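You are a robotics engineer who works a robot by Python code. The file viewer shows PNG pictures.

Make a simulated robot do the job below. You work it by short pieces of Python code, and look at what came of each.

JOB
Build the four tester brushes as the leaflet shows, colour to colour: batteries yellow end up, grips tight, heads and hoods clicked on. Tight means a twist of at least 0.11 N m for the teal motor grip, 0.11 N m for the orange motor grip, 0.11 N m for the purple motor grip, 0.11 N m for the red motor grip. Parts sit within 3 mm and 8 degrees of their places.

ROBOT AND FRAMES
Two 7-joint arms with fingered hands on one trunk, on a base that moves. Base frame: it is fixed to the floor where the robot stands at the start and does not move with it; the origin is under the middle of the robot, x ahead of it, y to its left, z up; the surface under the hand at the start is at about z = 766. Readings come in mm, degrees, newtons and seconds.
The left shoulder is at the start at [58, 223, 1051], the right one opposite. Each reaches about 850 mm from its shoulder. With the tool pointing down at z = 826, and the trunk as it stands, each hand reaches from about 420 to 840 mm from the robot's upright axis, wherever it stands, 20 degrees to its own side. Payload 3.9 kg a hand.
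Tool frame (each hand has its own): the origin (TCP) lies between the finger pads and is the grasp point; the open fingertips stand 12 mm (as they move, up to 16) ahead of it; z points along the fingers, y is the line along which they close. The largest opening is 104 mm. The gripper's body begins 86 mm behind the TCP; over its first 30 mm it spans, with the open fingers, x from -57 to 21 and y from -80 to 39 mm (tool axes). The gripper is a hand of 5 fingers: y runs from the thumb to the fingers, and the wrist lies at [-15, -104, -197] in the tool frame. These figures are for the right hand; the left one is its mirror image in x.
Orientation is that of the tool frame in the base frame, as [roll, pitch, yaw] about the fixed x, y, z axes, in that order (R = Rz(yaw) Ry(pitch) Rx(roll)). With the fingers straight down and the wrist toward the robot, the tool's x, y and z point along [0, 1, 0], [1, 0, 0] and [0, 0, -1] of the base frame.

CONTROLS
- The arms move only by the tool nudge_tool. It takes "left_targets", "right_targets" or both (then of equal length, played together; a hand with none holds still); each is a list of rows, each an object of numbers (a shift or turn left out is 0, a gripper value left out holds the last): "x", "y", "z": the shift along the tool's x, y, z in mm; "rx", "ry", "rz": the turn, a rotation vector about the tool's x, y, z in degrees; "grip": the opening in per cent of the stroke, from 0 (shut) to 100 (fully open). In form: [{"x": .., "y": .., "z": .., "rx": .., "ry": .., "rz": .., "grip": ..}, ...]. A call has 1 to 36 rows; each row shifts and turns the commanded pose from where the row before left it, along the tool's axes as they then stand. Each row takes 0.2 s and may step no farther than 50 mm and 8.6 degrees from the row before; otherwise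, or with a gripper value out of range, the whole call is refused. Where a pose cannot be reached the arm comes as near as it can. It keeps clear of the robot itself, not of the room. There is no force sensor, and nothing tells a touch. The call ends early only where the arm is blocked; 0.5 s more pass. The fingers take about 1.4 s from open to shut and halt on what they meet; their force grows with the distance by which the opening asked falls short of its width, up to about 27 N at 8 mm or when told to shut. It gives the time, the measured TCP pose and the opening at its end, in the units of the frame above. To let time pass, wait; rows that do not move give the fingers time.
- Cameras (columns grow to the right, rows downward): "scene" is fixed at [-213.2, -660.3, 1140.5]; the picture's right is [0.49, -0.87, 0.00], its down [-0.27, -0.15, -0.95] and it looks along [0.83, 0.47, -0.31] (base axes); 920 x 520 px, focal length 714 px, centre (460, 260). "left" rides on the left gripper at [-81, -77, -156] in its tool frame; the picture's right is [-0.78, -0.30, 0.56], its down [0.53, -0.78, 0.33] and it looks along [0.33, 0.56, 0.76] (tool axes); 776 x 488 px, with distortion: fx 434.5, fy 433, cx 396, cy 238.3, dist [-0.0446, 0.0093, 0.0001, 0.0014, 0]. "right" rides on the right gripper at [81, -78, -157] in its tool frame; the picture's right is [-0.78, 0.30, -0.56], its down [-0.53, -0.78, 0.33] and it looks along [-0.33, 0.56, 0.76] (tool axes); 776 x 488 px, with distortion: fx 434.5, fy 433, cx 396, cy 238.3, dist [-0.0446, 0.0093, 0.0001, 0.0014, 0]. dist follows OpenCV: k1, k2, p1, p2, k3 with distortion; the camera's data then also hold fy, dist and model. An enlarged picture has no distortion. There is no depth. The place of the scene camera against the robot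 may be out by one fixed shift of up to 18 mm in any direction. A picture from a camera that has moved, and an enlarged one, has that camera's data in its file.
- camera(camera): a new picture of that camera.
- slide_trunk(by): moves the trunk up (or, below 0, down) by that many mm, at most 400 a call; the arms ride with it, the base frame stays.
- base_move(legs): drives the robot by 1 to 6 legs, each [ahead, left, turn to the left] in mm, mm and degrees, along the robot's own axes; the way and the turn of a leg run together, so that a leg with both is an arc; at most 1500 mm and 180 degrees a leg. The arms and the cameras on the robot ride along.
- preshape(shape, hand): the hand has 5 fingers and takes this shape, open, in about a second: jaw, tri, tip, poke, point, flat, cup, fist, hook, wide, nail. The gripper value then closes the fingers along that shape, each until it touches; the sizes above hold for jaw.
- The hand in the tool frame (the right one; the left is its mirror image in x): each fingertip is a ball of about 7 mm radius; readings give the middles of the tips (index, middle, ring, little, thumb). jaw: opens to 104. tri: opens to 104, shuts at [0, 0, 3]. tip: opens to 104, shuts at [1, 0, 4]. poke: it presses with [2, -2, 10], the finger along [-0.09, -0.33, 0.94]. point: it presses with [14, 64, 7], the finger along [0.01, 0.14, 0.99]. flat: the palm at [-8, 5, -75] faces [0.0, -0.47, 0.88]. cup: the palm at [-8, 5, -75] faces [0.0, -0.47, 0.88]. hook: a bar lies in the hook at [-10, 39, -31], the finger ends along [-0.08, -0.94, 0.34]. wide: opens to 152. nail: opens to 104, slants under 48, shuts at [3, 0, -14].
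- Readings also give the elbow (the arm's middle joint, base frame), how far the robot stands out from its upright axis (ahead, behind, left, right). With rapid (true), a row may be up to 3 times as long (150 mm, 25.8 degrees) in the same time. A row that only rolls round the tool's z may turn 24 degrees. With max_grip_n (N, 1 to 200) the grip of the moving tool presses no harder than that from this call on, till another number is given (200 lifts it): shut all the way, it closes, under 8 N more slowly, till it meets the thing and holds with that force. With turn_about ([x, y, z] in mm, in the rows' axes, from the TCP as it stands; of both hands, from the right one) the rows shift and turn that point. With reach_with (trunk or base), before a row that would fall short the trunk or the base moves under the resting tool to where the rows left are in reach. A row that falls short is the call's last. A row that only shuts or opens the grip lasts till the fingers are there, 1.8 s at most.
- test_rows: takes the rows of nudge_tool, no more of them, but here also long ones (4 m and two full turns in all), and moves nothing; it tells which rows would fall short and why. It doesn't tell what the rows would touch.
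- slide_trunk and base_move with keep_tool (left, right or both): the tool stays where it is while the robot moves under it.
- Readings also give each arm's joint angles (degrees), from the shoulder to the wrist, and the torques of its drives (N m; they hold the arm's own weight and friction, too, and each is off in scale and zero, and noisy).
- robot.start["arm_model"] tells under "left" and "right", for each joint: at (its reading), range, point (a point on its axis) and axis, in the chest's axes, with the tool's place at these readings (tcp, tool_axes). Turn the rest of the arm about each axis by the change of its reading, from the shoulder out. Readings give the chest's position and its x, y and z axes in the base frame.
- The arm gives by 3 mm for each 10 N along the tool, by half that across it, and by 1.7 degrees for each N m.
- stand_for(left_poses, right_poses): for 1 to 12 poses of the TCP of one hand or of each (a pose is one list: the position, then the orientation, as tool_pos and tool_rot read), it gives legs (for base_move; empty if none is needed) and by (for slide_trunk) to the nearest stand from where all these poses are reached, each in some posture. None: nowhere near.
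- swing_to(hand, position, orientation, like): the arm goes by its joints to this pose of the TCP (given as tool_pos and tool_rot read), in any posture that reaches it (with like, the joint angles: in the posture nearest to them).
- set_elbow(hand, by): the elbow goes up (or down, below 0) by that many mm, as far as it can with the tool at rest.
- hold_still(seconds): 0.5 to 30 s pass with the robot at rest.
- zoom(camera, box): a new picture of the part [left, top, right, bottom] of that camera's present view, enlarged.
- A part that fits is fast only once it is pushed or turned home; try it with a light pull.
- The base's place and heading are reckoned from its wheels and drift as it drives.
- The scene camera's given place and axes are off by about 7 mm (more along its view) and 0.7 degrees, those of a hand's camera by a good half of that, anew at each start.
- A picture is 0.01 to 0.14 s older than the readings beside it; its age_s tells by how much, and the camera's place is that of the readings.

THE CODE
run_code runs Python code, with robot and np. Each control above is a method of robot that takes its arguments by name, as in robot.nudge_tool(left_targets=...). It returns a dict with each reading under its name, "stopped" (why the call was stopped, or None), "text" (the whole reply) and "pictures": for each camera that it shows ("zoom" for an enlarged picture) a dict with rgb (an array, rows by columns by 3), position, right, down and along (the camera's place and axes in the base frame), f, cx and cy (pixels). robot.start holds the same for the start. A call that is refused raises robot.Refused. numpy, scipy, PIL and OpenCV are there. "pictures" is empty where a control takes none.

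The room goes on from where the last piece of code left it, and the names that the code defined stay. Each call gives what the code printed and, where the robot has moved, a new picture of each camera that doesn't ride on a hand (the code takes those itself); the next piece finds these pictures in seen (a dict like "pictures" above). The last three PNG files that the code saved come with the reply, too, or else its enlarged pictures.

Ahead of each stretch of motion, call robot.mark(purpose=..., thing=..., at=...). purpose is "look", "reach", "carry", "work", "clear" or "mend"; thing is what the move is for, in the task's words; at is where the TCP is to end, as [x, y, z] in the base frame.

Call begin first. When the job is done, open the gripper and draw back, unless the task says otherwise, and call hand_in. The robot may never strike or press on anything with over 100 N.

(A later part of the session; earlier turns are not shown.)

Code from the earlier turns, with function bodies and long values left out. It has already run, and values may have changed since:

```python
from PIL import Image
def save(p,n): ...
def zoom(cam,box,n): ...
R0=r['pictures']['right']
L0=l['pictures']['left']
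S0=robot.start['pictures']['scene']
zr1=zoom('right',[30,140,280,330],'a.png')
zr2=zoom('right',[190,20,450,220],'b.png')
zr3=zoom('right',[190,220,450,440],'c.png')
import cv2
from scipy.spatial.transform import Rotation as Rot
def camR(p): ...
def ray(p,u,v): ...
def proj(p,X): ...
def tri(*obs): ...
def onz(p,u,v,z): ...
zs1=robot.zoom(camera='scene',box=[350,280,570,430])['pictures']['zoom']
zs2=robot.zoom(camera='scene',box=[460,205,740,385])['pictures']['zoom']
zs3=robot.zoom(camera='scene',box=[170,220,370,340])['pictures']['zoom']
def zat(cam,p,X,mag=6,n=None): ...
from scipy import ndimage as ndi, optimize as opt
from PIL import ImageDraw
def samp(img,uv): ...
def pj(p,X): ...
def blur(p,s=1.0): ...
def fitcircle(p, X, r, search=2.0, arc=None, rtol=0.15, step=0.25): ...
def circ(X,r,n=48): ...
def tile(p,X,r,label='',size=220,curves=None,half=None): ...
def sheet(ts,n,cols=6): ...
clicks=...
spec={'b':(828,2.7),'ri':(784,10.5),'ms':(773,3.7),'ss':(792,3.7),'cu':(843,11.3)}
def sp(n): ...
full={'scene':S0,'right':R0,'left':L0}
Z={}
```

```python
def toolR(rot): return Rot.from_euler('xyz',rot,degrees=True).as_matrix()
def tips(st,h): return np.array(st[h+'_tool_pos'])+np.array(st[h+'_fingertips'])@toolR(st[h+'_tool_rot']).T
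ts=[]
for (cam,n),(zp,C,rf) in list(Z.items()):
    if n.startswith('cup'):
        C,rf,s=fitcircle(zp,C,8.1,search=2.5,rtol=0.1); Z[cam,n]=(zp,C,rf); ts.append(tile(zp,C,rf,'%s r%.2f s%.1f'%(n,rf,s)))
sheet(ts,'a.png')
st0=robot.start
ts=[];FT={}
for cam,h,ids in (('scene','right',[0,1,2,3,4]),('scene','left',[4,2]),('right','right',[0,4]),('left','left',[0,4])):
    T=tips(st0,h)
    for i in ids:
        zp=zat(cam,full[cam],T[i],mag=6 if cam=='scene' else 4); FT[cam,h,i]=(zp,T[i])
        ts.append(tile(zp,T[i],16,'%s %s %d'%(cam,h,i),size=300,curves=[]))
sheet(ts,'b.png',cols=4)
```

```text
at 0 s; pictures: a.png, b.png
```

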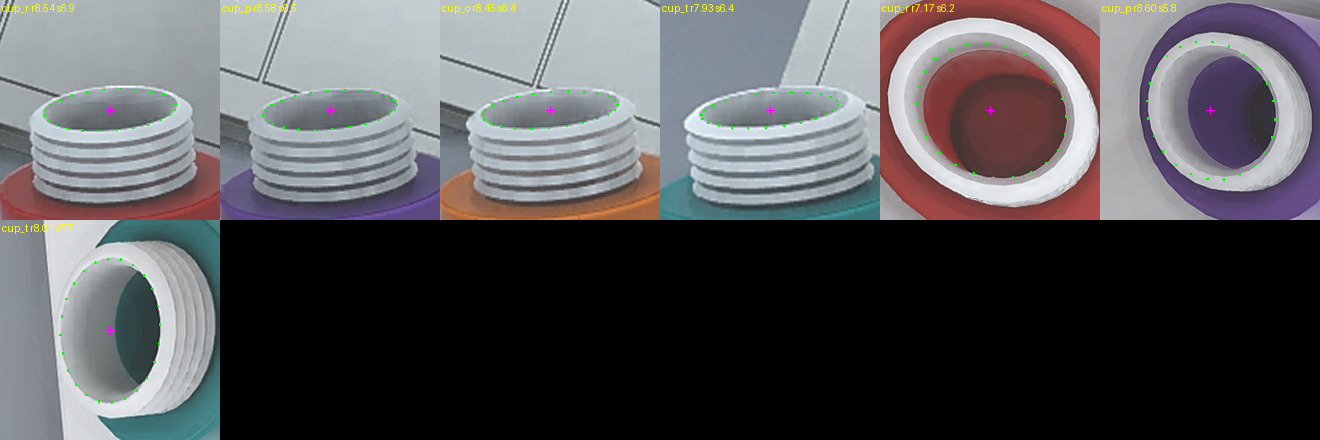

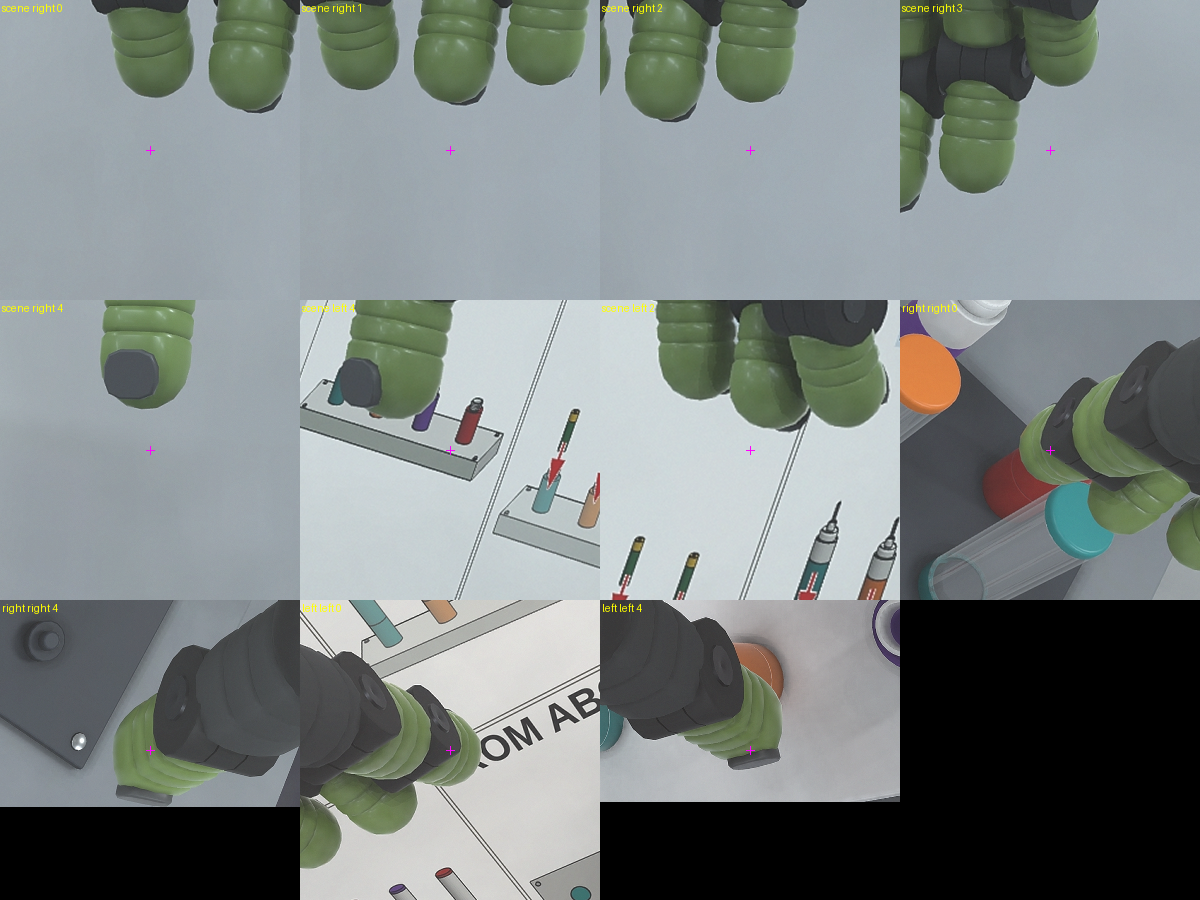

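```python
def fitball(p,d0,dist,r,arc,search=2.0):
    # sphere silhouette; d0 = ray direction guess; arc in deg in picture (0=right, 90=down)
    img=blur(p,1.2); Rm=camR(p); e1=Rm[:,0]-d0*(d0@Rm[:,0]); e1/=np.linalg.norm(e1); e2=np.cross(d0,e1)
    X=p['position']+d0*dist; a=np.radians(np.linspace(*arc,40)); e=np.cos(a)[:,None]*e1+np.sin(a)[:,None]*e2
    def sc(q):
        q=np.atleast_2d(q); c=X+q[:,:1]*e1+q[:,1:2]*e2
        A=samp(img,pj(p,c[:,None]+e[None]*(q[:,2,None,None]-0.25))); B=samp(img,pj(p,c[:,None]+e[None]*(q[:,2,None,None]+0.25)))
        g=lambda I:I[...,1]-I[...,2]
        return np.sqrt(np.clip(g(A)-g(B),0,None)).mean(1)
    gs=np.arange(-search,search+.01,.15); Q=np.array([[x,y,rr] for x in gs for y in gs for rr in np.arange(r-.6,r+.61,.15)]); s=sc(Q); q=Q[s.argmax()]
    C=X+q[0]*e1+q[1]*e2
    return C,q[2],C+e*q[2]
gu={('scene','right',0):(155,58,6.9,(-10,190)),('scene','right',1):(154,62,7.2,(-10,190)),('scene','right',2):(154,63,6.9,(-10,190)),('scene','right',3):(161,53,6,(0,150)),('scene','right',4):(146,63,8.1,(-10,190)),
('scene','left',4):(99,74,8.1,(-10,120)),('scene','left',2):(94,61,6.9,(60,200)),
('right','right',0):(156,146,6.9,(100,250)),('right','right',4):(157,152,8.1,(130,230)),('left','left',0):(145,152,6.9,(-70,80)),('left','left',4):(139,137,8.1,(-50,40))}
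ts=[];TB={}
for k,(u,v,rr,arc) in gu.items():
    p,T=FT[k]; uv=proj(p,T); h=1.7*16*p['f']/((T-p['position'])@p['along']); w=uv-h+np.array([u,v])*2*h/300
    o,d=ray(p,*w); C,rf,cv=fitball(p,d,np.linalg.norm(T-o),rr,arc); TB[k]=(p,C,T); ts.append(tile(p,C,8,'%s r%.2f'%(k,rf),curves=[cv]))
sheet(ts,'a.png')
```

```text
at 0 s; pictures: a.png
```

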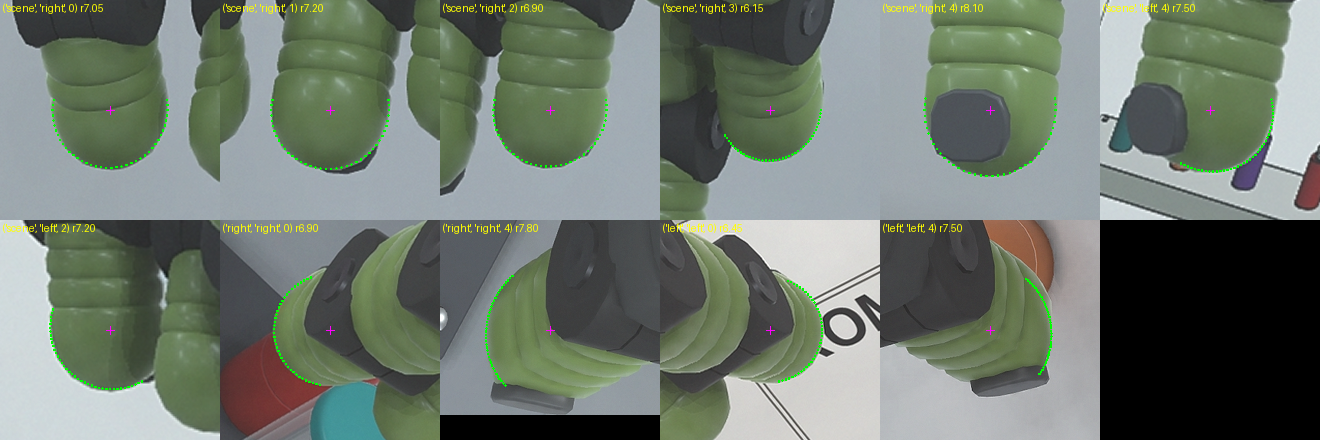

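```python
FR={}; OB=[]
def fkey(cam,p):
    k=(cam,)+tuple(np.round(p.get('pos0',p['position']),1))+tuple(np.round(p.get('along0',p['along']),4))
    if k not in FR:
        FR[k]=(cam,np.array(p.get('pos0',p['position']),float),p['R0'] if 'R0' in p else camR(p))
    return k
def addob(cam,p,C,name,sig,r=None):
    k=fkey(cam,p); c=(np.array(C)-p['position'])@camR(p); d=np.linalg.norm(c)
    OB.append(dict(k=k,d=c/d,name=name,sig=sig,ang=None if r is None else r/d))
for (cam,n),(zp,C,rf) in Z.items():
    sig=0.15 if n[0]=='b' or n.startswith('ring') else 0.4
    if (cam,n) in (('scene','ring_r'),('scene','ms_fl'),('scene','ss_fr'),('left','cup_r'),('left','cup_p'),('scene','cup_t')): sig=0.9
    addob(cam,zp,C,n,sig,rf if n.startswith('ring') and sig<.2 else None)
for k,(p,C,T) in TB.items(): addob(k[0],p,C,np.array(T),0.8)
CAL={c:np.zeros(6) for c in ('scene','left','right')}
PT={}
def grp(n): return 'b' if n[0]=='b' else n.split('_')[0]
def adjust(verbose=True):
    names=sorted({o['name'] for o in OB if isinstance(o['name'],str)})
    for n in names:
        if n not in PT:
            o=[o for o in OB if isinstance(o['name'],str) and o['name']==n][0]; cam,P,R=FR[o['k']]; d=R@o['d']; PT[n]=P+d*(ZG[grp(n)]-P[2])/d[2]
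    fk=[k for k in FR if k[0]!='scene' and any(o['k']==k for o in OB)]; cams=['scene','left','right']
    x0=np.r_[np.concatenate([CAL[c] for c in cams]),np.zeros(6*len(fk)),np.concatenate([PT[n] for n in names]),10.7]
    def unp(x):
        cal={c:x[6*i:6*i+6] for i,c in enumerate(cams)}; fd={k:x[18+6*i:24+6*i] for i,k in enumerate(fk)}
        b=18+6*len(fk); return cal,fd,{n:x[b+3*i:b+3*i+3] for i,n in enumerate(names)}
    def res(x,det=False):
        cal,fd,pt=unp(x); out=[]; P={}; dd=[]
        for k,(cam,p0,R) in FR.items():
            q=cal[cam]+fd.get(k,0); P[k]=(p0+R@q[:3],R@Rot.from_rotvec(np.radians(q[3:])).as_matrix())
        for o in OB:
            p0,R=P[o['k']]; X=pt[o['name']] if isinstance(o['name'],str) else o['name']; c=(X-p0)@R; dist=np.linalg.norm(c)
            e=c-o['d']*dist; out+=list(e/o['sig']); dd.append(np.linalg.norm(e))
            if o['ang']: out.append((o['ang']*dist-x[-1])/0.05)
        if det: return dd
        out+=list(cal['scene']/[12,12,12,.6,.6,.6])
        for c in ('left','right'): out+=list(cal[c]/[2.5,2.5,3.5,.35,.35,.35])
        for k in fk: out+=list(fd[k]/[.35,.35,.35,.08,.08,.08])
        for g in {grp(n) for n in names}:
            zz=np.array([pt[n][2] for n in names if grp(n)==g]); out+=list((zz-zz.mean())/0.1)
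        cs=[pt['cup_'+c] for c in 'topr']; out+=list((cs[0]-2*cs[1]+cs[2])[:2]/.1)+list((cs[1]-2*cs[2]+cs[3])[:2]/.1)
        return np.array(out)
    s=opt.least_squares(res,x0,loss='soft_l1',f_scale=2.0); cal,fd,pt=unp(s.x); CAL.update({c:v.copy() for c,v in cal.items()}); PT.update({n:v.copy() for n,v in pt.items()})
    sd=np.sqrt(np.diag(np.linalg.inv(s.jac.T@s.jac))); _,_,psd=unp(sd)
    if verbose:
        print('cost',round(s.cost,1),'ring r',round(s.x[-1],2))
        for i,c in enumerate(cams): print(c,np.round(CAL[c],2).tolist(),np.round(sd[6*i:6*i+6],2).tolist())
        for n in names: print(n,PT[n],psd[n])
        print([(o['k'][0],o['name'] if isinstance(o['name'],str) else 'tip',round(e,1)) for o,e in zip(OB,res(s.x,True)) if e>2.0*o['sig']])
        print('frames',[np.round(fd[k],2).tolist() for k in fk][-4:])
ZG={'b':828,'ring':784,'ms':773,'ss':792,'cup':843}
adjust()
```

```text
cost 14.6 ring r 10.8
scene [1.12, 7.99, 23.44, -0.31, 0.01, 0.72] [1.82, 1.42, 2.29, 0.11, 0.14, 0.1]
left [1.03, 0.13, -8.88, -0.09, -0.03, 0.3] [1.1, 1.13, 1.27, 0.23, 0.25, 0.19]
right [-1.41, 0.46, 0.73, -0.01, 0.09, -0.06] [0.85, 1.1, 0.86, 0.22, 0.15, 0.13]
b1 [ 447.1 -246.   816.3] [0.9 0.7 0.9]
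b2 [ 434.2 -324.8  816.3] [0.9 0.5 0.9]
b3 [ 421.3 -403.7  816.3] [0.9 0.5 0.9]
b4 [ 408.3 -482.6  816.3] [1.  0.7 0.9]
cup_o [487.6  90.3 833.8] [1.2 1.5 1. ]
cup_p [473.5   2.1 833.8] [1.1 1.2 1. ]
cup_r [459.3 -86.  833.8] [1.1 1.  1. ]
cup_t [501.7 178.5 833.8] [1.4 1.8 1. ]
ms_fl [ 672.4 -240.6  766.9] [1.7 1.2 1.2]
ms_fr [ 622.  -559.   766.9] [2.8 1.3 1.2]
ms_nl [ 365.1 -191.   766.9] [1.4 1.4 1.2]
ms_nr [ 313.2 -508.3  766.9] [1.3 0.8 1.2]
ring_o [ 396.1 -292.2  773.9] [0.9 0.6 1.1]
ring_p [ 399.4 -443.   774. ] [1.1 0.6 1.1]
ring_r [ 478.9 -290.3  774. ] [1.1 0.7 1.1]
ring_t [ 452.1 -453.4  774. ] [1.1 0.7 1.1]
ss_fr [ 497.1 -138.8  784.6] [1.2 1.  1.1]
ss_nr [ 406.9 -123.9  784.6] [1.2 1.1 1.1]
[]
frames [[-0.03, 0.01, 0.01, -0.0, 0.0, -0.0], [0.02, 0.0, -0.06, -0.0, -0.0, 0.01]]
at 0 s; pictures: none, as the robot has not moved
```

```python
def cal(p,cam):
    q=dict(p)
    if 'R0' not in q: q['R0']=camR(p); q['pos0']=np.array(p['position'],float); q['along0']=np.array(p['along'])
    R=q['R0']@Rot.from_rotvec(np.radians(CAL[cam][3:])).as_matrix()
    q['position']=q['pos0']+q['R0']@CAL[cam][:3]; q['right'],q['down'],q['along']=R.T; q['cam']=cam
    return q
def zc(cam,base,X,mag=6,n=None): return cal(zat(cam,cal(base,cam),X,mag,n),cam)
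cs2,cr2,cr3,cr1,cs1=cal(zs2,'scene'),cal(zr2,'right'),cal(zr3,'right'),cal(zr1,'right'),cal(zs1,'scene')
RO={}
for n,a,b in (('pin_t',(cs2,231,41),(cr2,315,20)),('pin_o',(cs2,385,68),(cr2,462,167)),('pin_p',(cs2,557,99),(cr2,597,301)),
 ('hood_r',(cs2,148,117),(cr2,199,122)),('hood_p',(cs2,305,150),(cr2,360,271)),('hood_o',(cs2,481,186),(cr2,506,408)),
 ('br_p',(cs2,45,231),(cr2,51,264)),('br_r',(cs2,205,273),(cr2,227,413)),('br_t',(cs2,384,320),(cr3,387,57)),('br_o',(cs2,588,374),(cr3,519,170))):
    X,e=tri(a,b); RO[n]=X; print(n,X,e)
def rect(p,xy,z0,z1,w=25,s=6,grid=True,label=''):
    d=np.r_[np.array(xy[:2])-p['position'][:2],0]; d/=np.linalg.norm(d); e=np.array([d[1],-d[0],0])
    a=np.arange(-w*s,w*s+1)/s; z=z1-np.arange(0,(z1-z0)*s+1)/s
    X=np.r_[xy[:2],0]+a[None,:,None]*e+z[:,None,None]*np.array([0,0,1.])
    I=samp(p['rgb'].astype(np.float32),pj(p,X))
    if not grid: return I,a,z,e
    im=Image.fromarray(np.clip(I*1.5,0,255).astype(np.uint8)); dr=ImageDraw.Draw(im)
    for zz in range(int(np.ceil(z0/5)*5),int(z1)+1,5):
        y=(z1-zz)*s; dr.line([0,y,8,y],fill=(255,255,0))
        if zz%10==0: dr.text((10,y-5),str(zz),fill=(255,255,0))
        for aa in range(-20,21,5):
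            x=(aa+w)*s; dr.point([(x,y),(x+1,y),(x,y+1),(x+1,y+1)],fill=(0,255,0) if aa else (255,0,255))
    dr.text((w*s,2),label,fill=(255,255,0))
    return im
ts=[]
um=np.array([np.cos(np.radians(-9.3)),np.sin(np.radians(-9.3)),0]); vm=np.array([-um[1],um[0],0])
for X in (RO['pin_p'],RO['hood_o'],RO['br_t']+um*9,PT['b3'],PT['cup_r']):
    ts.append(rect(zc('scene',S0,[X[0],X[1],828],mag=4),X,758,900))
sheet(ts,'a.png')
```

```text
pin_t [ 637.  -276.7  883.2] [0.2, 0.2]
pin_o [ 622.8 -355.9  883.8] [0.3, 0.3]
pin_p [ 609.8 -434.9  883.8] [0.2, 0.2]
hood_r [ 573.3 -266.2  862.9] [0.4, 0.4]
hood_p [ 560.5 -345.1  863. ] [0.3, 0.3]
hood_o [ 546.8 -424.1  863.6] [0.6, 0.6]
br_p [ 502.6 -254.6  831.4] [0.1, 0.1]
br_r [ 490.1 -333.5  831.2] [0.1, 0.1]
br_t [ 476.8 -412.6  831.6] [0.4, 0.4]
br_o [ 463.9 -491.6  831.3] [0.3, 0.3]
at 0 s; pictures: a.png
```

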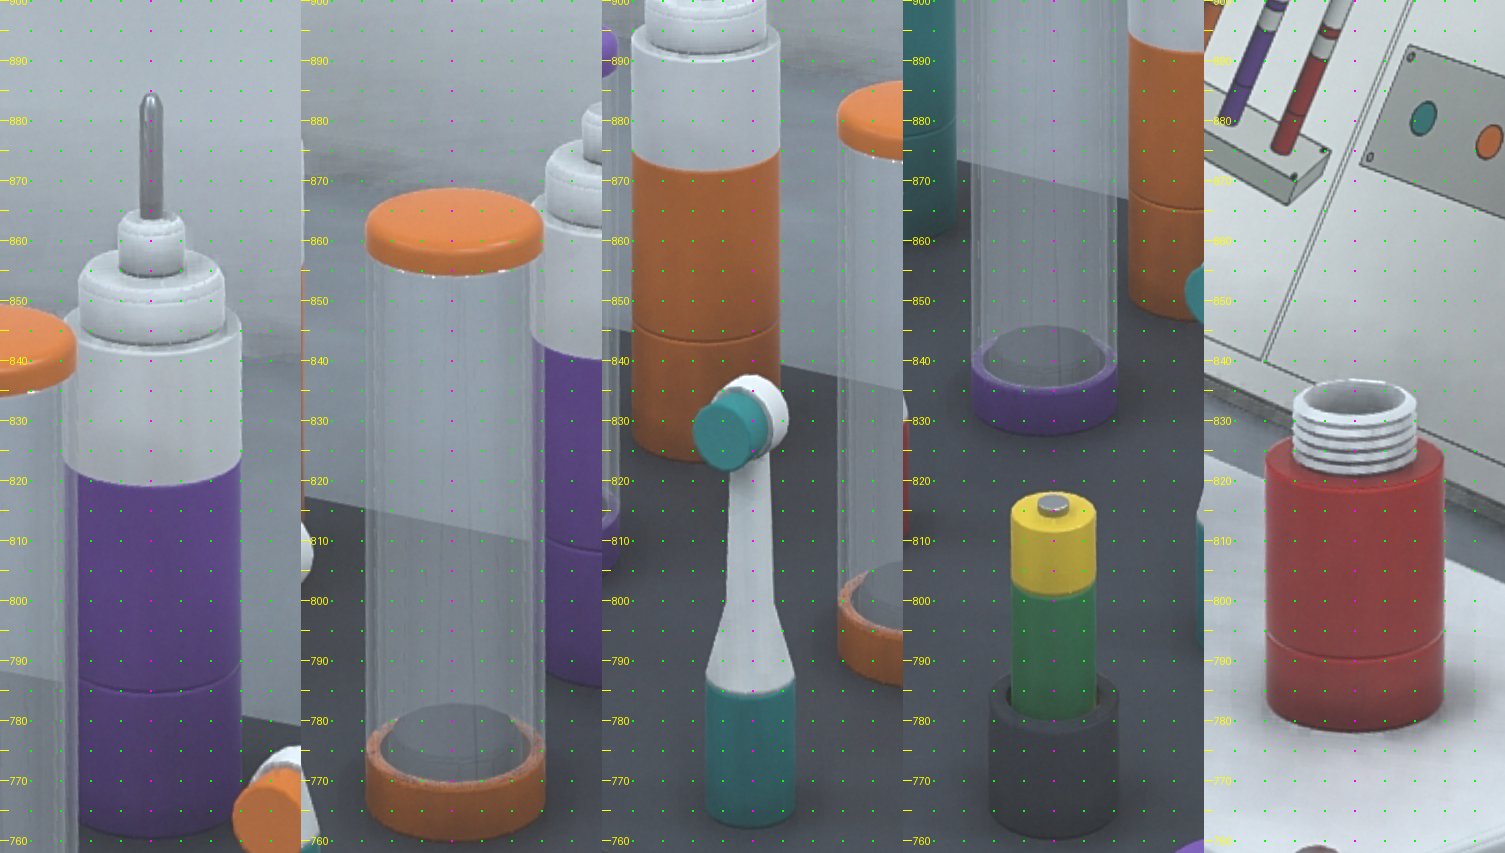

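```python
from scipy.spatial.transform import Slerp
from scipy.interpolate import PchipInterpolator
cS,cL,cR=cal(S0,'scene'),cal(L0,'left'),cal(R0,'right')
print('leaflet BR',tri((cS,358,288),(cL,538,281)),'TL',onz(cL,67,225,1010),'TR z?',[ (z,onz(cS,422,97,z)) for z in (990,1000,1010)])
print('FROM ABOVE red',tri((cal(zs3,'scene'),838,102),(cL,483,243)),'teal',tri((cal(zs3,'scene'),716,70),(cL,424,267)))
zp=cal(Z['left','cup_r'][0],'left')
ts=[]
for z in (786,790,794,798):
    C,rf,s=fitcircle(zp,np.r_[PT['cup_r'][:2],z],7.5,search=1.5,rtol=.1,arc=(60,260)); print(z,C-PT['cup_r'],round(rf,2),round(s,1)); ts.append(tile(zp,C,rf,str(z)))
sheet(ts,'a.png')
def Rdown(psi): return toolR([180,0,90+psi])
CMD={h:(np.array(st0[h+'_tool_pos'],float),toolR(st0[h+'_tool_rot'])) for h in ('left','right')}
def torows(start,poses,grips=None):
    P,R=start; rows=[]
    for i,(p,Rn) in enumerate(poses):
        d=R.T@(np.array(p)-P); w=Rot.from_matrix(R.T@Rn).as_rotvec(degrees=True)
        row=dict(zip(('x','y','z','rx','ry','rz'),[float(round(v,4)) for v in np.r_[d,w]]))
        if grips is not None and grips[i] is not None: row['grip']=float(grips[i])
        rows.append(row); P,R=np.array(p,float),Rn
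    return rows
def test(h,poses):
    t=robot.test_rows(**{h+'_targets':torows(CMD[h],poses)}); return t
t=test('right',[([447,-246,900],Rdown(40)),([447,-246,810],Rdown(40)),([408,-483,810],Rdown(40)),([596,-514,838],Rdown(40))]); print(t)
```

```text
leaflet BR (array([580.3, -42.5, 765. ]), [2.9, 2.9]) TL [ 833.4  372.2 1010. ] TR z? [(990, array([1057.5,  134.8,  990. ])), (1000, array([ 965.2,   76.9, 1000. ])), (1010, array([ 872.9,   18.9, 1010. ]))]
FROM ABOVE red (array([615. , -22.3, 821. ]), [0.3, 0.3]) teal (array([627.6,  40.8, 820.9]), [0.3, 0.3])
786 [  1.3  -0.1 -47.8] 7.8 3.9
790 [  0.8  -0.2 -43.8] 7.77 3.9
794 [  0.5  -0.3 -39.8] 7.63 3.9
798 [ -0.   -0.4 -35.8] 7.6 3.9
{'stopped': None, 'text': 'every row is in reach\nright fingertips at the last pose, as now bent (base frame): [[635.0, -472.0, 836.0], [647.0, -484.0, 835.0], [658.0, -497.0, 839.0], [666.0, -510.0, 858.0], [550.0, -552.0, 837.0]]', 'every row is in reach': '', 'right fingertips at the last pose, as now bent (base frame)': [[635.0, -472.0, 836.0], [647.0, -484.0, 835.0], [658.0, -497.0, 839.0], [666.0, -510.0, 858.0], [550.0, -552.0, 837.0]], 'pictures': {}}
at 0 s; pictures: scene, a.png
```

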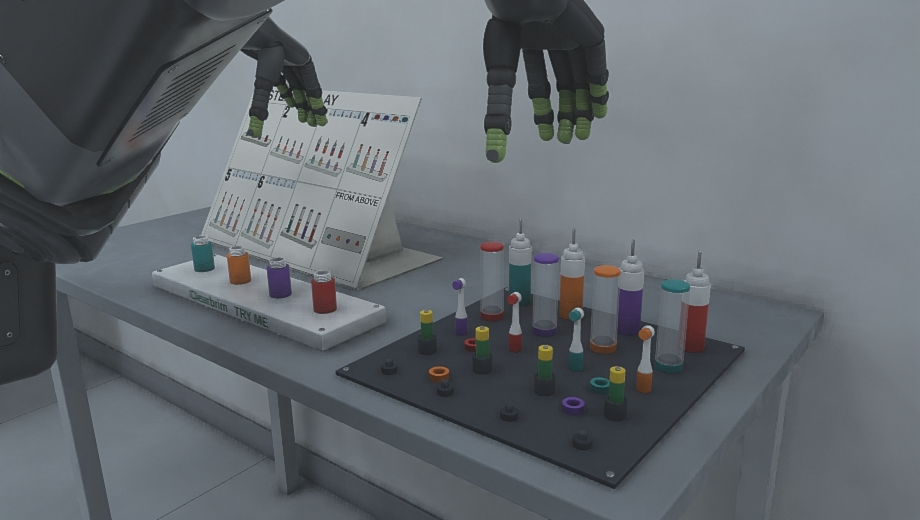

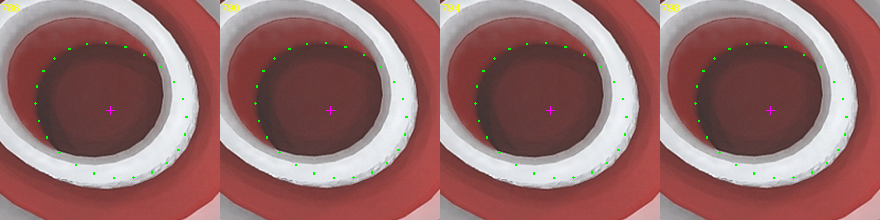

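```python
MOUNT={}
for h,p in (('left',L0),('right',R0)):
    P,R=np.array(st0[h+'_tool_pos']),toolR(st0[h+'_tool_rot']); MOUNT[h]=(R.T@(p['position']-P),R.T@camR(p))
def virt(h,P,R):
    t,M=MOUNT[h]; Rc=R@M; p={k:full[h][k] for k in ('f','fy','cx','cy','dist')}
    p.update(position=np.array(P)+R@t,right=Rc[:,0],down=Rc[:,1],along=Rc[:,2]); return cal(p,h)
poly=np.array([(0,325),(160,220),(230,165),(300,165),(390,210),(385,260),(380,370),(440,405),(468,450),(450,488),(0,488)],np.float32)
pts=np.array([np.r_[PT['cup_'+c][:2],z] for c in 'topr' for z in (800,900,1020,1060)])
best=[]
for P in ([330,430,960],[320,420,930],[340,450,950]):
  for psi in range(-90,-19,10):
    for tx in range(0,61,10):
      for ty in range(-30,31,10):
        R=Rdown(psi)@Rot.from_rotvec(np.radians([-tx,ty,0])).as_matrix()
        v=virt('left',P,R); uv=proj(v,pts)
        if ((pts-v['position'])@v['along']).min()<50: continue
        m=min(uv[:,0].min(),776-uv[:,0].max(),uv[:,1].min(),488-uv[:,1].max(),min(-cv2.pointPolygonTest(poly,(float(a),float(b)),True) for a,b in uv))
        if m>15: best.append((np.hypot(tx,ty)+abs(psi)*.3,P,psi,tx,ty,round(m),v['position'].round(),R[:,2].round(2)))
best.sort(key=lambda b:b[0])
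for b in best[:14]: print(b)
```

```text
(np.float64(59.0), [330, 430, 960], -30, 40, -30, 36, array([ 170.,  507., 1053.]), array([ 0.3, -0.7, -0.6]))
(np.float64(59.0), [340, 450, 950], -30, 40, -30, 24, array([ 180.,  527., 1043.]), array([ 0.3, -0.7, -0.6]))
(np.float64(59.23105625617661), [330, 430, 960], -60, 40, -10, 34, array([ 190.,  547., 1043.]), array([ 0.2, -0.6, -0.8]))
(np.float64(59.23105625617661), [340, 450, 950], -60, 40, -10, 21, array([ 200.,  567., 1033.]), array([ 0.2, -0.6, -0.8]))
(np.float64(59.721359549995796), [330, 430, 960], -50, 40, -20, 32, array([ 188.,  539., 1051.]), array([ 0.2, -0.7, -0.7]))
(np.float64(59.721359549995796), [340, 450, 950], -50, 40, -20, 20, array([ 198.,  559., 1041.]), array([ 0.2, -0.7, -0.7]))
(np.float64(61.0), [330, 430, 960], -70, 40, 0, 21, array([ 193.,  558., 1032.]), array([ 0.2, -0.6, -0.8]))
(np.float64(61.0), [340, 450, 950], -70, 40, 0, 29, array([ 203.,  578., 1022.]), array([ 0.2, -0.6, -0.8]))
(np.float64(62.0), [330, 430, 960], -40, 40, -30, 52, array([ 186.,  534., 1053.]), array([ 0.2, -0.8, -0.6]))
(np.float64(62.0), [320, 420, 930], -40, 40, -30, 30, array([ 176.,  524., 1023.]), array([ 0.2, -0.8, -0.6]))
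(np.float64(62.0), [340, 450, 950], -40, 40, -30, 41, array([ 196.,  554., 1043.]), array([ 0.2, -0.8, -0.6]))
(np.float64(62.23105625617661), [330, 430, 960], -70, 40, 10, 25, array([ 176.,  546., 1016.]), array([ 0.4, -0.6, -0.8]))
(np.float64(62.23105625617661), [320, 420, 930], -70, 40, 10, 20, array([166., 536., 986.]), array([ 0.4, -0.6, -0.8]))
(np.float64(62.23105625617661), [340, 450, 950], -70, 40, 10, 30, array([ 186.,  566., 1006.]), array([ 0.4, -0.6, -0.8]))
at 0 s; pictures: none, as the robot has not moved
```

```python
print('table corners',onz(cS,55,277,760),onz(cS,822,313,760),onz(cS,640,518,760))
AM=robot.start['arm_model']
def fk(h,q):
    m=AM[h]; R=np.eye(3); t=np.zeros(3); pts=[]
    for i in range(7):
        a=np.array(m['axis'][i],float); a/=np.linalg.norm(a); p=np.array(m['point'][i],float)
        pts.append(R@p+t)
        Ri=Rot.from_rotvec(a*np.radians(q[i]-m['at'][i])).as_matrix(); t=t+R@(p-Ri@p); R=R@Ri
    return R@np.array(m['tcp'])+t,R@np.array(m['tool_axes']).T,np.array(pts)
def chest(st): return np.array(st['chest position']),np.array(st['chest axes']).T
cp,cRr=chest(st0)
for h in ('left','right'):
    p,R,pts=fk(h,st0[h+'_joint angles']); print(h,cp+cRr@p,st0[h+'_tool_pos'],(cp+pts@cRr.T)[[1,3,5]])
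def ik(h,P,R,q0,st=None,dz=0):
    cp,cr=chest(st or st0); cp=cp+[0,0,dz]; lo,hi=np.array(AM[h]['range']).T
    def f(q):
        p,Rq,_=fk(h,q); return np.r_[cp+cr@p-P,Rot.from_matrix((cr@Rq).T@R).as_rotvec(degrees=True)*4,(q-q0)*0.01,0.3*((q-(lo+hi)/2)/((hi-lo)/2))**5]
    s=opt.least_squares(f,np.clip(q0,lo+.1,hi-.1),bounds=(lo,hi)); return s.x,np.linalg.norm(s.fun[:6]),cp+cr@fk(h,s.x)[2][3]
def Rpark(psi,tx,ty): return Rdown(psi)@Rot.from_rotvec(np.radians([-tx,ty,0])).as_matrix()
for a in ((-30,40,-30),(-50,40,-20),(-70,40,10)):
    P=np.array([330,430,960.]); print(a,test('left',[(P,Rpark(*a))])['text'][:150]); print(ik('left',P,Rpark(*a),np.array(st0['left_joint angles'])))
for c,z in (('t',890),('r',890)):
    for sgn in (1,-1):
        q=np.array([60,20,-60,80,50,-70,40.]); 
        for psi in range(40,40+sgn*170,sgn*20):
            q,e,el=ik('right',np.r_[PT['cup_'+c][:2],z],Rdown(psi),q); print(c,psi,q.round(),round(e,1),el.round())
            if e>3: break
```

```text
table corners [415.8 418.5 760. ] [ 798.8 -640.6  760. ] [ 277.9 -543.8  760. ]
left [ 503.9  -10.4 1011.6] [502.8, -11.7, 1009.4] [[  58.6  222.3 1051.8]
 [ 383.7  266.2 1056.8]
 [ 399.5    4.5 1208.9]]
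right [ 352.  -408.8 1038.2] [352.2, -409.5, 1035.2] [[  58.5 -223.8 1051.8]
 [ -41.9 -502.9 1192.2]
 [ 247.3 -423.3 1235.4]]
(-30, 40, -30) every row is in reach
left fingertips at the last pose, as now bent (base frame): [[371.0, 411.0, 997.0], [382.0, 421.0, 989.0], [391.0, 435.0, 984.0]
(array([  26.1,   30.9,   66.4,  106.7,  103. , -115. ,   -9.3]), np.float64(0.004896380656073377), array([143.5, 406.1, 793.5]))
(-50, 40, -20) every row is in reach
left fingertips at the last pose, as now bent (base frame): [[359.0, 396.0, 997.0], [373.0, 403.0, 991.0], [387.0, 414.0, 989.0]
(array([  23.1,   39.9,   56.1,   97.2,  114.6, -115. ,  -23.8]), np.float64(0.005740956471591235), array([125.7, 445.2, 820.4]))
(-70, 40, 10) every row is in reach
left fingertips at the last pose, as now bent (base frame): [[337.0, 384.0, 994.0], [353.0, 389.0, 997.0], [368.0, 397.0, 1003.0
(array([  21.1,   42.4,   54.9,   98.5,  119.4, -115. ,  -50.8]), np.float64(0.007067430120729461), array([115.9, 455.4, 828. ]))
t 40 [ 85.  -5. -66.  84.  47. -84.  39.] 0.0 [ 375. -177.  977.]
t 60 [ 84.  -3. -64.  80.  59. -77.  15.] 0.0 [ 376. -187.  975.]
t 80 [ 85.  -4. -61.  73.  72. -77. -12.] 0.0 [ 375. -181.  977.]
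t 100 [ 86.  -8. -58.  60.  84. -82. -38.] 0.0 [ 374. -159.  989.]
t 120 [ 91. -15. -58.  43.  93. -90. -64.] 0.0 [ 368. -122. 1016.]
t 140 [103. -23. -90.  20. 129. -95. -94.] 7.1 [ 352.  -77. 1071.]
t 40 [ 85.  -5. -66.  84.  47. -84.  39.] 0.0 [ 375. -177.  977.]
t 20 [ 87.  -9. -70.  83.  40. -93.  60.] 0.0 [ 373. -156.  989.]
t 0 [  90.  -14.  -73.   78.   39. -102.   79.] 0.0 [ 369. -127. 1007.]
t -20 [  95.  -20.  -78.   68.   43. -109.   96.] 0.0 [ 360.  -95. 1031.]
t -40 [ 106.  -23.  -90.   60.   63. -108.  117.] 10.5 [ 351.  -77. 1082.]
r 40 [ 74.  39. -52. 123.  63. -86.  31.] 0.0 [ 301. -420.  950.]
r 60 [ 73.  40. -50. 117.  76. -81.   6.] 0.0 [ 297. -423.  947.]
r 80 [ 73.  38. -49. 109.  89. -84. -18.] 0.0 [ 305. -413.  946.]
r 100 [ 76.  34. -49. 100.  98. -90. -39.] 0.0 [ 320. -394.  949.]
r 120 [ 79.  30. -53.  91. 105. -99. -58.] 0.0 [ 337. -371.  962.]
r 140 [  85.   25.  -59.   83.  111. -107.  -76.] 0.0 [ 354. -349.  983.]
r 160 [  91.   22.  -69.   77.  116. -113.  -95.] 0.0 [ 368. -327. 1012.]
r 180 [ 100.   18.  -84.   73.  122. -115. -116.] 0.0 [ 376. -307. 1057.]
r 200 [ 109.   14.  -99.   73.  125. -115. -137.] 0.0 [ 377. -283. 1102.]
r 40 [ 74.  39. -52. 123.  63. -86.  31.] 0.0 [ 301. -420.  950.]
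r 20 [ 77.  36. -57. 126.  53. -96.  54.] 0.0 [ 315. -404.  955.]
r 0 [  82.   32.  -64.  126.   48. -108.   76.] 0.0 [ 336. -382.  975.]
r -20 [  92.   28.  -75.  122.   53. -115.  101.] 0.0 [ 356. -359. 1017.]
r -40 [ 105.   23.  -89.  116.   67. -115.  126.] 0.0 [ 367. -333. 1081.]
r -60 [ 113.   17.  -98.  108.   81. -114.  146.] 0.0 [ 369. -303. 1124.]
r -80 [ 119.   12. -106.   99.   96. -111.  161.] 0.0 [ 366. -274. 1156.]
r -100 [ 126.    7. -117.   90.  113. -105.  172.] 0.0 [ 356. -246. 1188.]
r -120 [ 138.   -5. -140.   82.  141.  -93.  172.] 0.0 [ 324. -182. 1241.]
at 0 s; pictures: scene
```

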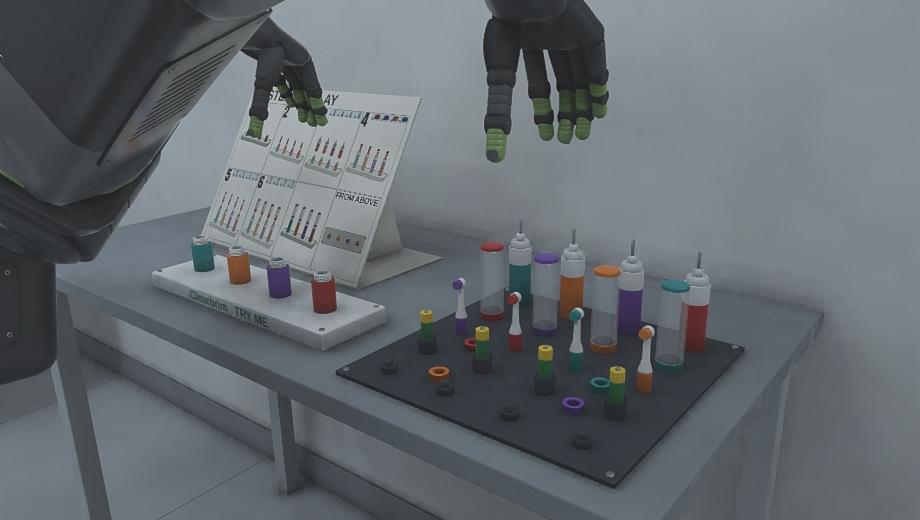

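```python
ST=dict(st0); LOG=[]
def dense(start,wps):
    # wps: list of (pos, R or None, corner radius); orientation reaches R at that waypoint
    P=[np.array(start[0],float)]+[np.array(w[0],float) for w in wps]; rad=[0]+[w[2] if len(w)>2 else 0 for w in wps]
    pts=[P[0]]; idx=[0]
    def line(a,b):
        n=max(2,int(np.linalg.norm(b-a)/0.5)); pts.extend(a+(b-a)*t for t in np.linspace(0,1,n+1)[1:])
    for i in range(1,len(P)):
        if i==len(P)-1 or rad[i]==0: line(pts[-1],P[i]); idx.append(len(pts)-1); continue
        l0=np.linalg.norm(P[i]-pts[-1]); l1=np.linalg.norm(P[i+1]-P[i])
        r0=min(rad[i],l0); r1=min(rad[i],l1*(0.5 if i+1<len(P)-1 and rad[i+1]>0 else 1))
        a=P[i]+(pts[-1]-P[i])*r0/max(l0,1e-9); b=P[i]+(P[i+1]-P[i])*r1/max(l1,1e-9); line(pts[-1],a)
        n=max(4,int((r0+r1)/0.5)); k=len(pts); pts.extend((1-t)**2*a+2*t*(1-t)*P[i]+t*t*b for t in np.linspace(0,1,n+1)[1:]); idx.append(k+n//2)
    pts=np.array(pts); s=np.r_[0,np.cumsum(np.linalg.norm(np.diff(pts,axis=0),axis=1)+1e-6)]
    ks=[0]+[s[idx[i+1]] for i,w in enumerate(wps) if w[1] is not None]; Rs=[start[1]]+[w[1] for w in wps if w[1] is not None]
    if ks[-1]<s[-1]-1e-9: ks.append(s[-1]); Rs.append(Rs[-1])
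    return pts,s,Slerp(ks,Rot.from_matrix(np.array(Rs))),idx
def plan(start,wps,vmax=220,acc=450,v0=15,v1=8,n=None,wmax=38):
    pts,s,sl,idx=dense(start,wps); rr=sl(s); ds=np.diff(s); da=np.degrees((rr[:-1].inv()*rr[1:]).magnitude())
    de=np.maximum(ds,da*vmax/wmax); e=np.r_[0,np.cumsum(de)]; em=(e[1:]+e[:-1])/2
    v=np.minimum(vmax,np.minimum(np.sqrt(v0**2+2*acc*em),np.sqrt(v1**2+2*acc*(e[-1]-em))))
    t=np.r_[0,np.cumsum(de/v)]; n=n or max(1,int(np.ceil(t[-1]/0.2)))
    si=np.interp(np.linspace(0,t[-1],n+1)[1:],t,s); si=np.minimum(si,s[-1])
    return [(np.array([np.interp(x,s,pts[:,k]) for k in range(3)]),sl(x).as_matrix()) for x in si]
def upd(r):
    ST.update({k:v for k,v in r.items() if k not in('pictures',)}); LOG.append({k:v for k,v in r.items() if k not in('pictures','text')}); return r
def pose(h='right'): return np.array(ST[h+'_tool_pos'],float),toolR(ST[h+'_tool_rot'])
def rep(h='right'):
    P,R=pose(h); print('t',ST['clock'],h,P,ST[h+'_tool_rot'],'err',P-CMD[h][0],np.round(Rot.from_matrix(R@CMD[h][1].T).as_rotvec(degrees=True),2).tolist(),'open',ST[h+'_opening'],'stop',ST['stopped'])
def run(poses,grips=None,h='right',show=True,**kw):
    if isinstance(grips,dict): grips=[grips.get(i,grips.get(i-len(poses))) for i in range(len(poses))]
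    r=upd(robot.nudge_tool(**{h+'_targets':torows(CMD[h],poses,grips)},**kw)); CMD[h]=(poses[-1][0].copy(),poses[-1][1].copy())
    if r['stopped']: print(r['text'])
    if show: rep(h)
    return r
PL=np.array([340,410,965.]); RL=Rpark(-30,40,-30)
pl=plan(CMD['left'],[([430,150,1010],None,150),(PL,RL)])
hov=np.r_[PT['b1'][:2],875]
pr=plan(CMD['right'],[(hov+[0,0,60],Rdown(40),60),(hov,None)],n=len(pl))
print(len(pl),robot.test_rows(left_targets=torows(CMD['left'],pl),right_targets=torows(CMD['right'],pr))['text'])
robot.mark(purpose='reach',thing='first battery (the left hand clears the space over the stand meanwhile)',at=hov.tolist())
r=upd(robot.preshape(shape='tri',hand='right')); print(r['right_fingertips'],r['right_opening'])
r=upd(robot.nudge_tool(left_targets=torows(CMD['left'],pl),right_targets=torows(CMD['right'],pr,[33]+[None]*(len(pr)-1))))
CMD['left']=pl[-1]; CMD['right']=pr[-1]; print(r['text']); rep('left'); rep()
def shot(cam,n=None):
    p=robot.camera(camera=cam)['pictures'][cam]
    if n: save(p,n)
    return cal(p,cam)
L1=shot('left','a.png'); R1=shot('right','b.png')
```

```text
13 every row is in reach
left fingertips at the last pose, as now bent (base frame): [[381.0, 391.0, 1002.0], [392.0, 401.0, 994.0], [401.0, 415.0, 989.0], [402.0, 439.0, 993.0], [296.0, 423.0, 928.0]]
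right fingertips at the last pose, as now bent (base frame): [[486.0, -204.0, 873.0], [498.0, -216.0, 872.0], [509.0, -229.0, 876.0], [517.0, -242.0, 895.0], [401.0, -284.0, 874.0]]
[[8.9, 58.3, 3.4], [-8.8, 59.0, 4.0], [-24.6, -7.7, -49.6], [-35.7, -8.4, -55.5], [-0.4, -59.3, 2.5]] 102.1
clock: 4.2
left_tool_pos: [338.9, 411.9, 964.6]
left_tool_rot: [136.0, 27.4, 48.8]
left_opening: 103.9
left_shape: jaw
left_fingertips: [[-6.4, 57.4, 3.2], [10.9, 58.7, 4.1], [27.7, 59.6, 0.9], [42.6, 57.4, -18.7], [-0.3, -59.6, 1.7]]
left_joint angles: [128.1, 122.2, -107.9, 110.1, 151.8, -59.3, -44.2]
left_joint torques: [-1.28, -4.14, 4.96, 1.25, 1.02, 0.53, -0.16]
left_elbow: [-77.9, 508.4, 968.0]
right_tool_pos: [445.2, -246.1, 877.4]
right_tool_rot: [-179.7, 0.0, 130.0]
right_opening: 33.1
right_shape: tri
right_fingertips: [[8.6, 24.0, 3.3], [-8.3, 23.8, 3.7], [-24.8, -6.7, -55.3], [-36.5, -8.4, -61.9], [0.3, -25.1, 1.7]]
right_joint angles: [-18.1, 122.0, 19.0, 123.5, 104.9, -28.1, 4.8]
right_joint torques: [8.02, 7.53, 6.34, -2.93, -0.03, 0.81, 0.0]
right_elbow: [157.3, -496.3, 1197.2]
left joints allow a turn about the tool's z of: [130.0, -220.0]
right joints allow a turn about the tool's z of: [0.0, -190.0]
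trunk travel left (down, up): [-175.0, 216.0]
robot x, y, heading: [1.0, 3.1, -0.2]
stands out: [504.0, 426.0, 647.0, 578.0]
chest position: [19.0, 1.0, 1054.7]
chest axes: [[0.9854, -0.0001, -0.1702], [0.0, 1.0, -0.0005], [0.1702, 0.0005, 0.9854]]
t 4.2 left [338.9 411.9 964.6] [136.0, 27.4, 48.8] err [-1.1  1.9 -0.4] [-0.24, -0.22, 0.1] open 103.9 stop None
t 4.2 right [ 445.2 -246.1  877.4] [-179.7, 0.0, 130.0] err [-1.9 -0.1  2.4] [-0.19, 0.23, 0.0] open 33.1 stop None
at 4 s; pictures: scene, a.png, b.png
```

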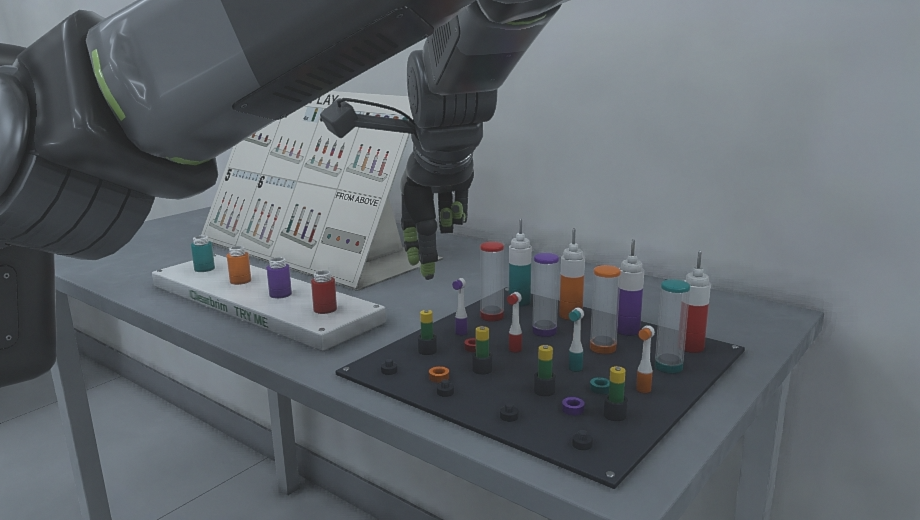

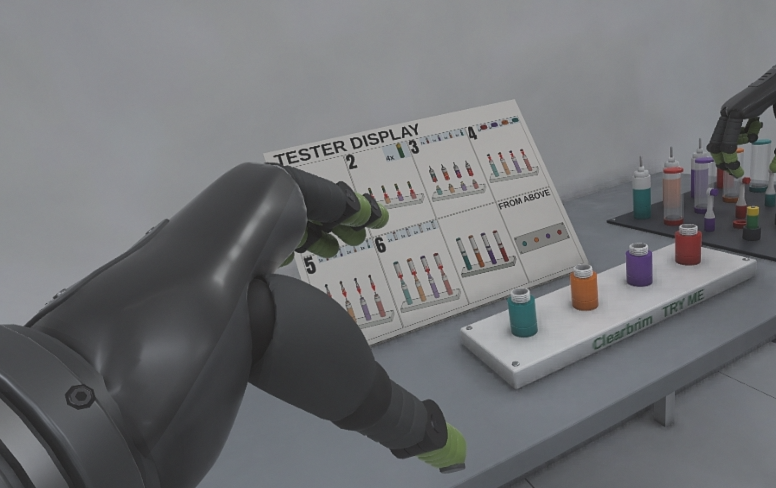

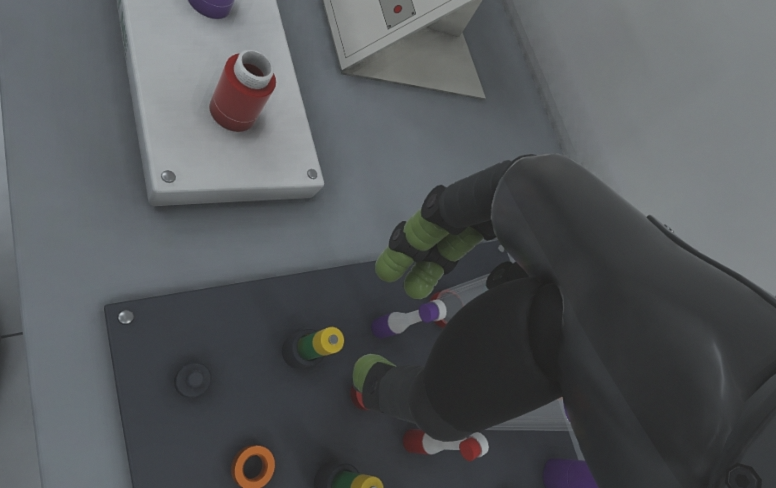

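```python
def campose(p):
    h=p['cam']; t,M=MOUNT[h]; R=p['R0']@M.T; return p['pos0']-R@t,R
print(campose(R1)[0],campose(L1)[0])
RAD={'b':2.68,'ring':10.8,'ms':3.6,'ss':3.6,'cup':8.3}
def feats(base,names,search=2.0,n='a.png',add=True):
    cam=base['cam']; ts=[]; out={}
    for nm in names:
        zp=zat(cam,base,PT[nm]); zp=cal(zp,cam); g=grp(nm)
        C,rf,s=fitcircle(zp,PT[nm],RAD[g],search=search,rtol=0.04,step=.3 if search<3 else .4)
        out[nm]=(zp,C,rf); ts.append(tile(zp,C,rf,'%s r%.2f s%.1f d%s'%(nm,rf,s,np.round((C-PT[nm])[:2],1))))
    sheet(ts,n); return out
fR=feats(R1,['b1','ring_o','ms_nl','ss_nr','ss_fr','cup_r'],n='a.png')
fL=feats(L1,['cup_t','cup_o','cup_p','cup_r','ss_nr','b1','ms_fl'],search=5,n='b.png')
```

```text
[ 444.3 -246.   876.5] [339.7 412.2 964.9]
at 4 s; pictures: a.png, b.png
```

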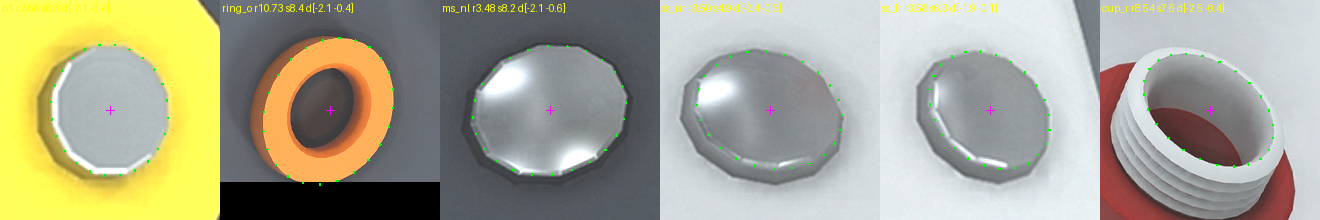

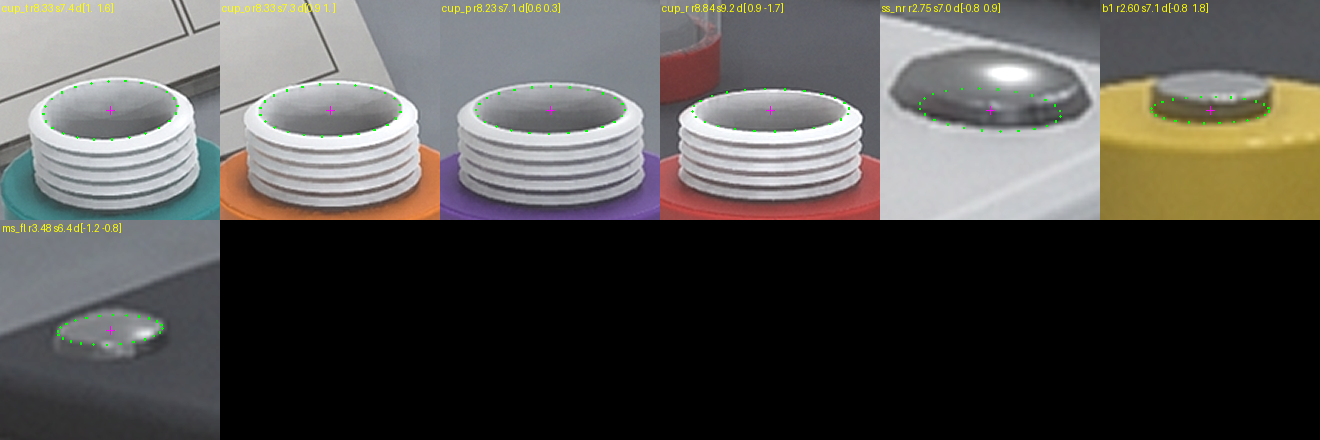

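```python
def refit(F,nm,dz,r,search=1.2,rtol=.02):
    zp,C,rf=F[nm]; C,rf,s=fitcircle(zp,C+[0,0,dz],r,search=search,rtol=rtol,step=.15); F[nm]=(zp,C,rf); return tile(zp,C,rf,'%s %.2f'%(nm,rf))
ts=[refit(fL,'cup_r',-.3,8.25),refit(fL,'b1',1.1,2.62,.6),refit(fL,'ss_nr',1.1,3.6,1.)]
sheet(ts,'a.png')
for nm,(zp,C,rf) in fR.items(): addob('right',zp,C,nm,{'b':.1,'ring':.12,'cup':.25}.get(grp(nm),.3),rf if grp(nm)=='ring' else None)
for nm,(zp,C,rf) in fL.items(): addob('left',zp,C,nm,{'b':.2,'cup':.2}.get(grp(nm),.5))
adjust()
r=robot.camera(camera='right'); print(r.keys(),r['text'])
print(ST['right_fingertips'])
```

```text
cost 21.9 ring r 10.79
scene [0.84, 7.88, 22.72, -0.34, 0.02, 0.79] [1.43, 1.29, 1.56, 0.1, 0.11, 0.08]
left [2.01, 0.27, -10.34, 0.02, -0.15, 0.52] [0.79, 0.83, 1.01, 0.12, 0.11, 0.09]
right [-0.32, -0.72, 1.03, -0.23, -0.01, -0.03] [0.69, 0.82, 0.65, 0.18, 0.14, 0.1]
b1 [ 446.4 -246.2  816.3] [0.6 0.4 0.6]
b2 [ 433.4 -325.   816.3] [0.6 0.4 0.6]
b3 [ 420.4 -403.9  816.3] [0.7 0.5 0.6]
b4 [ 407.2 -482.8  816.3] [0.8 0.5 0.6]
cup_o [488.   91.2 833.8] [0.6 0.5 0.5]
cup_p [473.4   2.6 833.8] [0.5 0.5 0.5]
cup_r [458.8 -86.  833.9] [0.5 0.6 0.5]
cup_t [502.6 179.8 833.8] [0.6 0.6 0.5]
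ms_fl [ 671.3 -241.2  767.1] [0.9 0.8 0.7]
ms_fr [ 619.9 -559.4  767.1] [2.2 1.  0.7]
ms_nl [ 364.3 -191.1  767.1] [0.7 0.6 0.7]
ms_nr [ 311.9 -508.4  767.1] [1.  0.6 0.7]
ring_o [ 395.2 -292.3  774. ] [0.7 0.4 0.6]
ring_p [ 398.3 -443.2  774. ] [0.8 0.5 0.7]
ring_r [ 477.8 -290.6  774. ] [0.8 0.5 0.7]
ring_t [ 450.8 -453.6  774. ] [0.9 0.6 0.7]
ss_fr [ 496.6 -138.9  784.5] [0.7 0.6 0.6]
ss_nr [ 406.1 -123.8  784.5] [0.6 0.6 0.6]
[]
frames [[-0.2, 0.2, -0.23, -0.05, -0.05, -0.05], [-0.08, -0.04, -0.03, 0.0, -0.02, 0.04], [0.19, -0.22, 0.24, 0.03, 0.05, 0.04], [0.12, 0.04, -0.02, -0.0, 0.01, -0.02]]
dict_keys(['stopped', 'text', 'taken', 'pictures']) taken
[[8.6, 24.0, 3.3], [-8.3, 23.8, 3.7], [-24.8, -6.7, -55.3], [-36.5, -8.4, -61.9], [0.3, -25.1, 1.7]]
at 4 s; pictures: a.png
```

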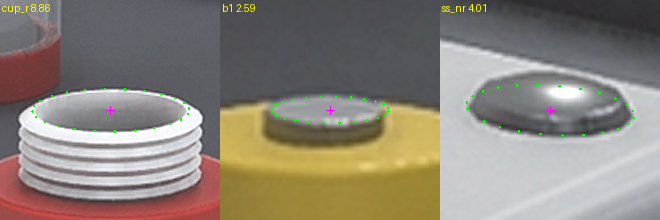

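```python
cS=cal(S0,'scene'); L1=cal(L1,'left'); R1=cal(R1,'right')
T=tips(ST,'right'); print(T)
zs=cal(zat('scene',cS,T[[0,1,4]].mean(0)-[0,0,10]),'scene'); zl=cal(zat('left',L1,T[[0,1,4]].mean(0)-[0,0,10]),'left'); zr=cal(zat('right',R1,T[[0,1,4]].mean(0),mag=3),'right')
def ball(p,X,r,n=40):
    d=X-p['position']; d/=np.linalg.norm(d); e1=np.cross(d,[0,0,1.]); e1/=np.linalg.norm(e1); e2=np.cross(d,e1); a=np.linspace(0,2*np.pi,n)
    return X+r*(np.cos(a)[:,None]*e1+np.sin(a)[:,None]*e2)
TR=[7.05,7.2,6.9,6.1,8.1]
ts=[tile(p,T[[0,1,4]].mean(0),26,size=500,curves=[ball(p,T[i],TR[i]) for i in (0,1,4)]) for p in (zs,zl,zr)]
sheet(ts,'a.png'); print(campose(zr)[0])
zoom('scene',[370,150,500,300],'b.png'); zoom('left',[660,70,776,210],'c.png')
```

```text
[[ 458.  -224.1  874. ]
 [ 468.8 -237.2  873.6]
 [ 456.2 -269.2  932.7]
 [ 462.5 -279.3  939.3]
 [ 425.8 -262.   875.8]]
[ 444.3 -246.   876.5]
at 4 s; pictures: a.png, b.png, c.png
```

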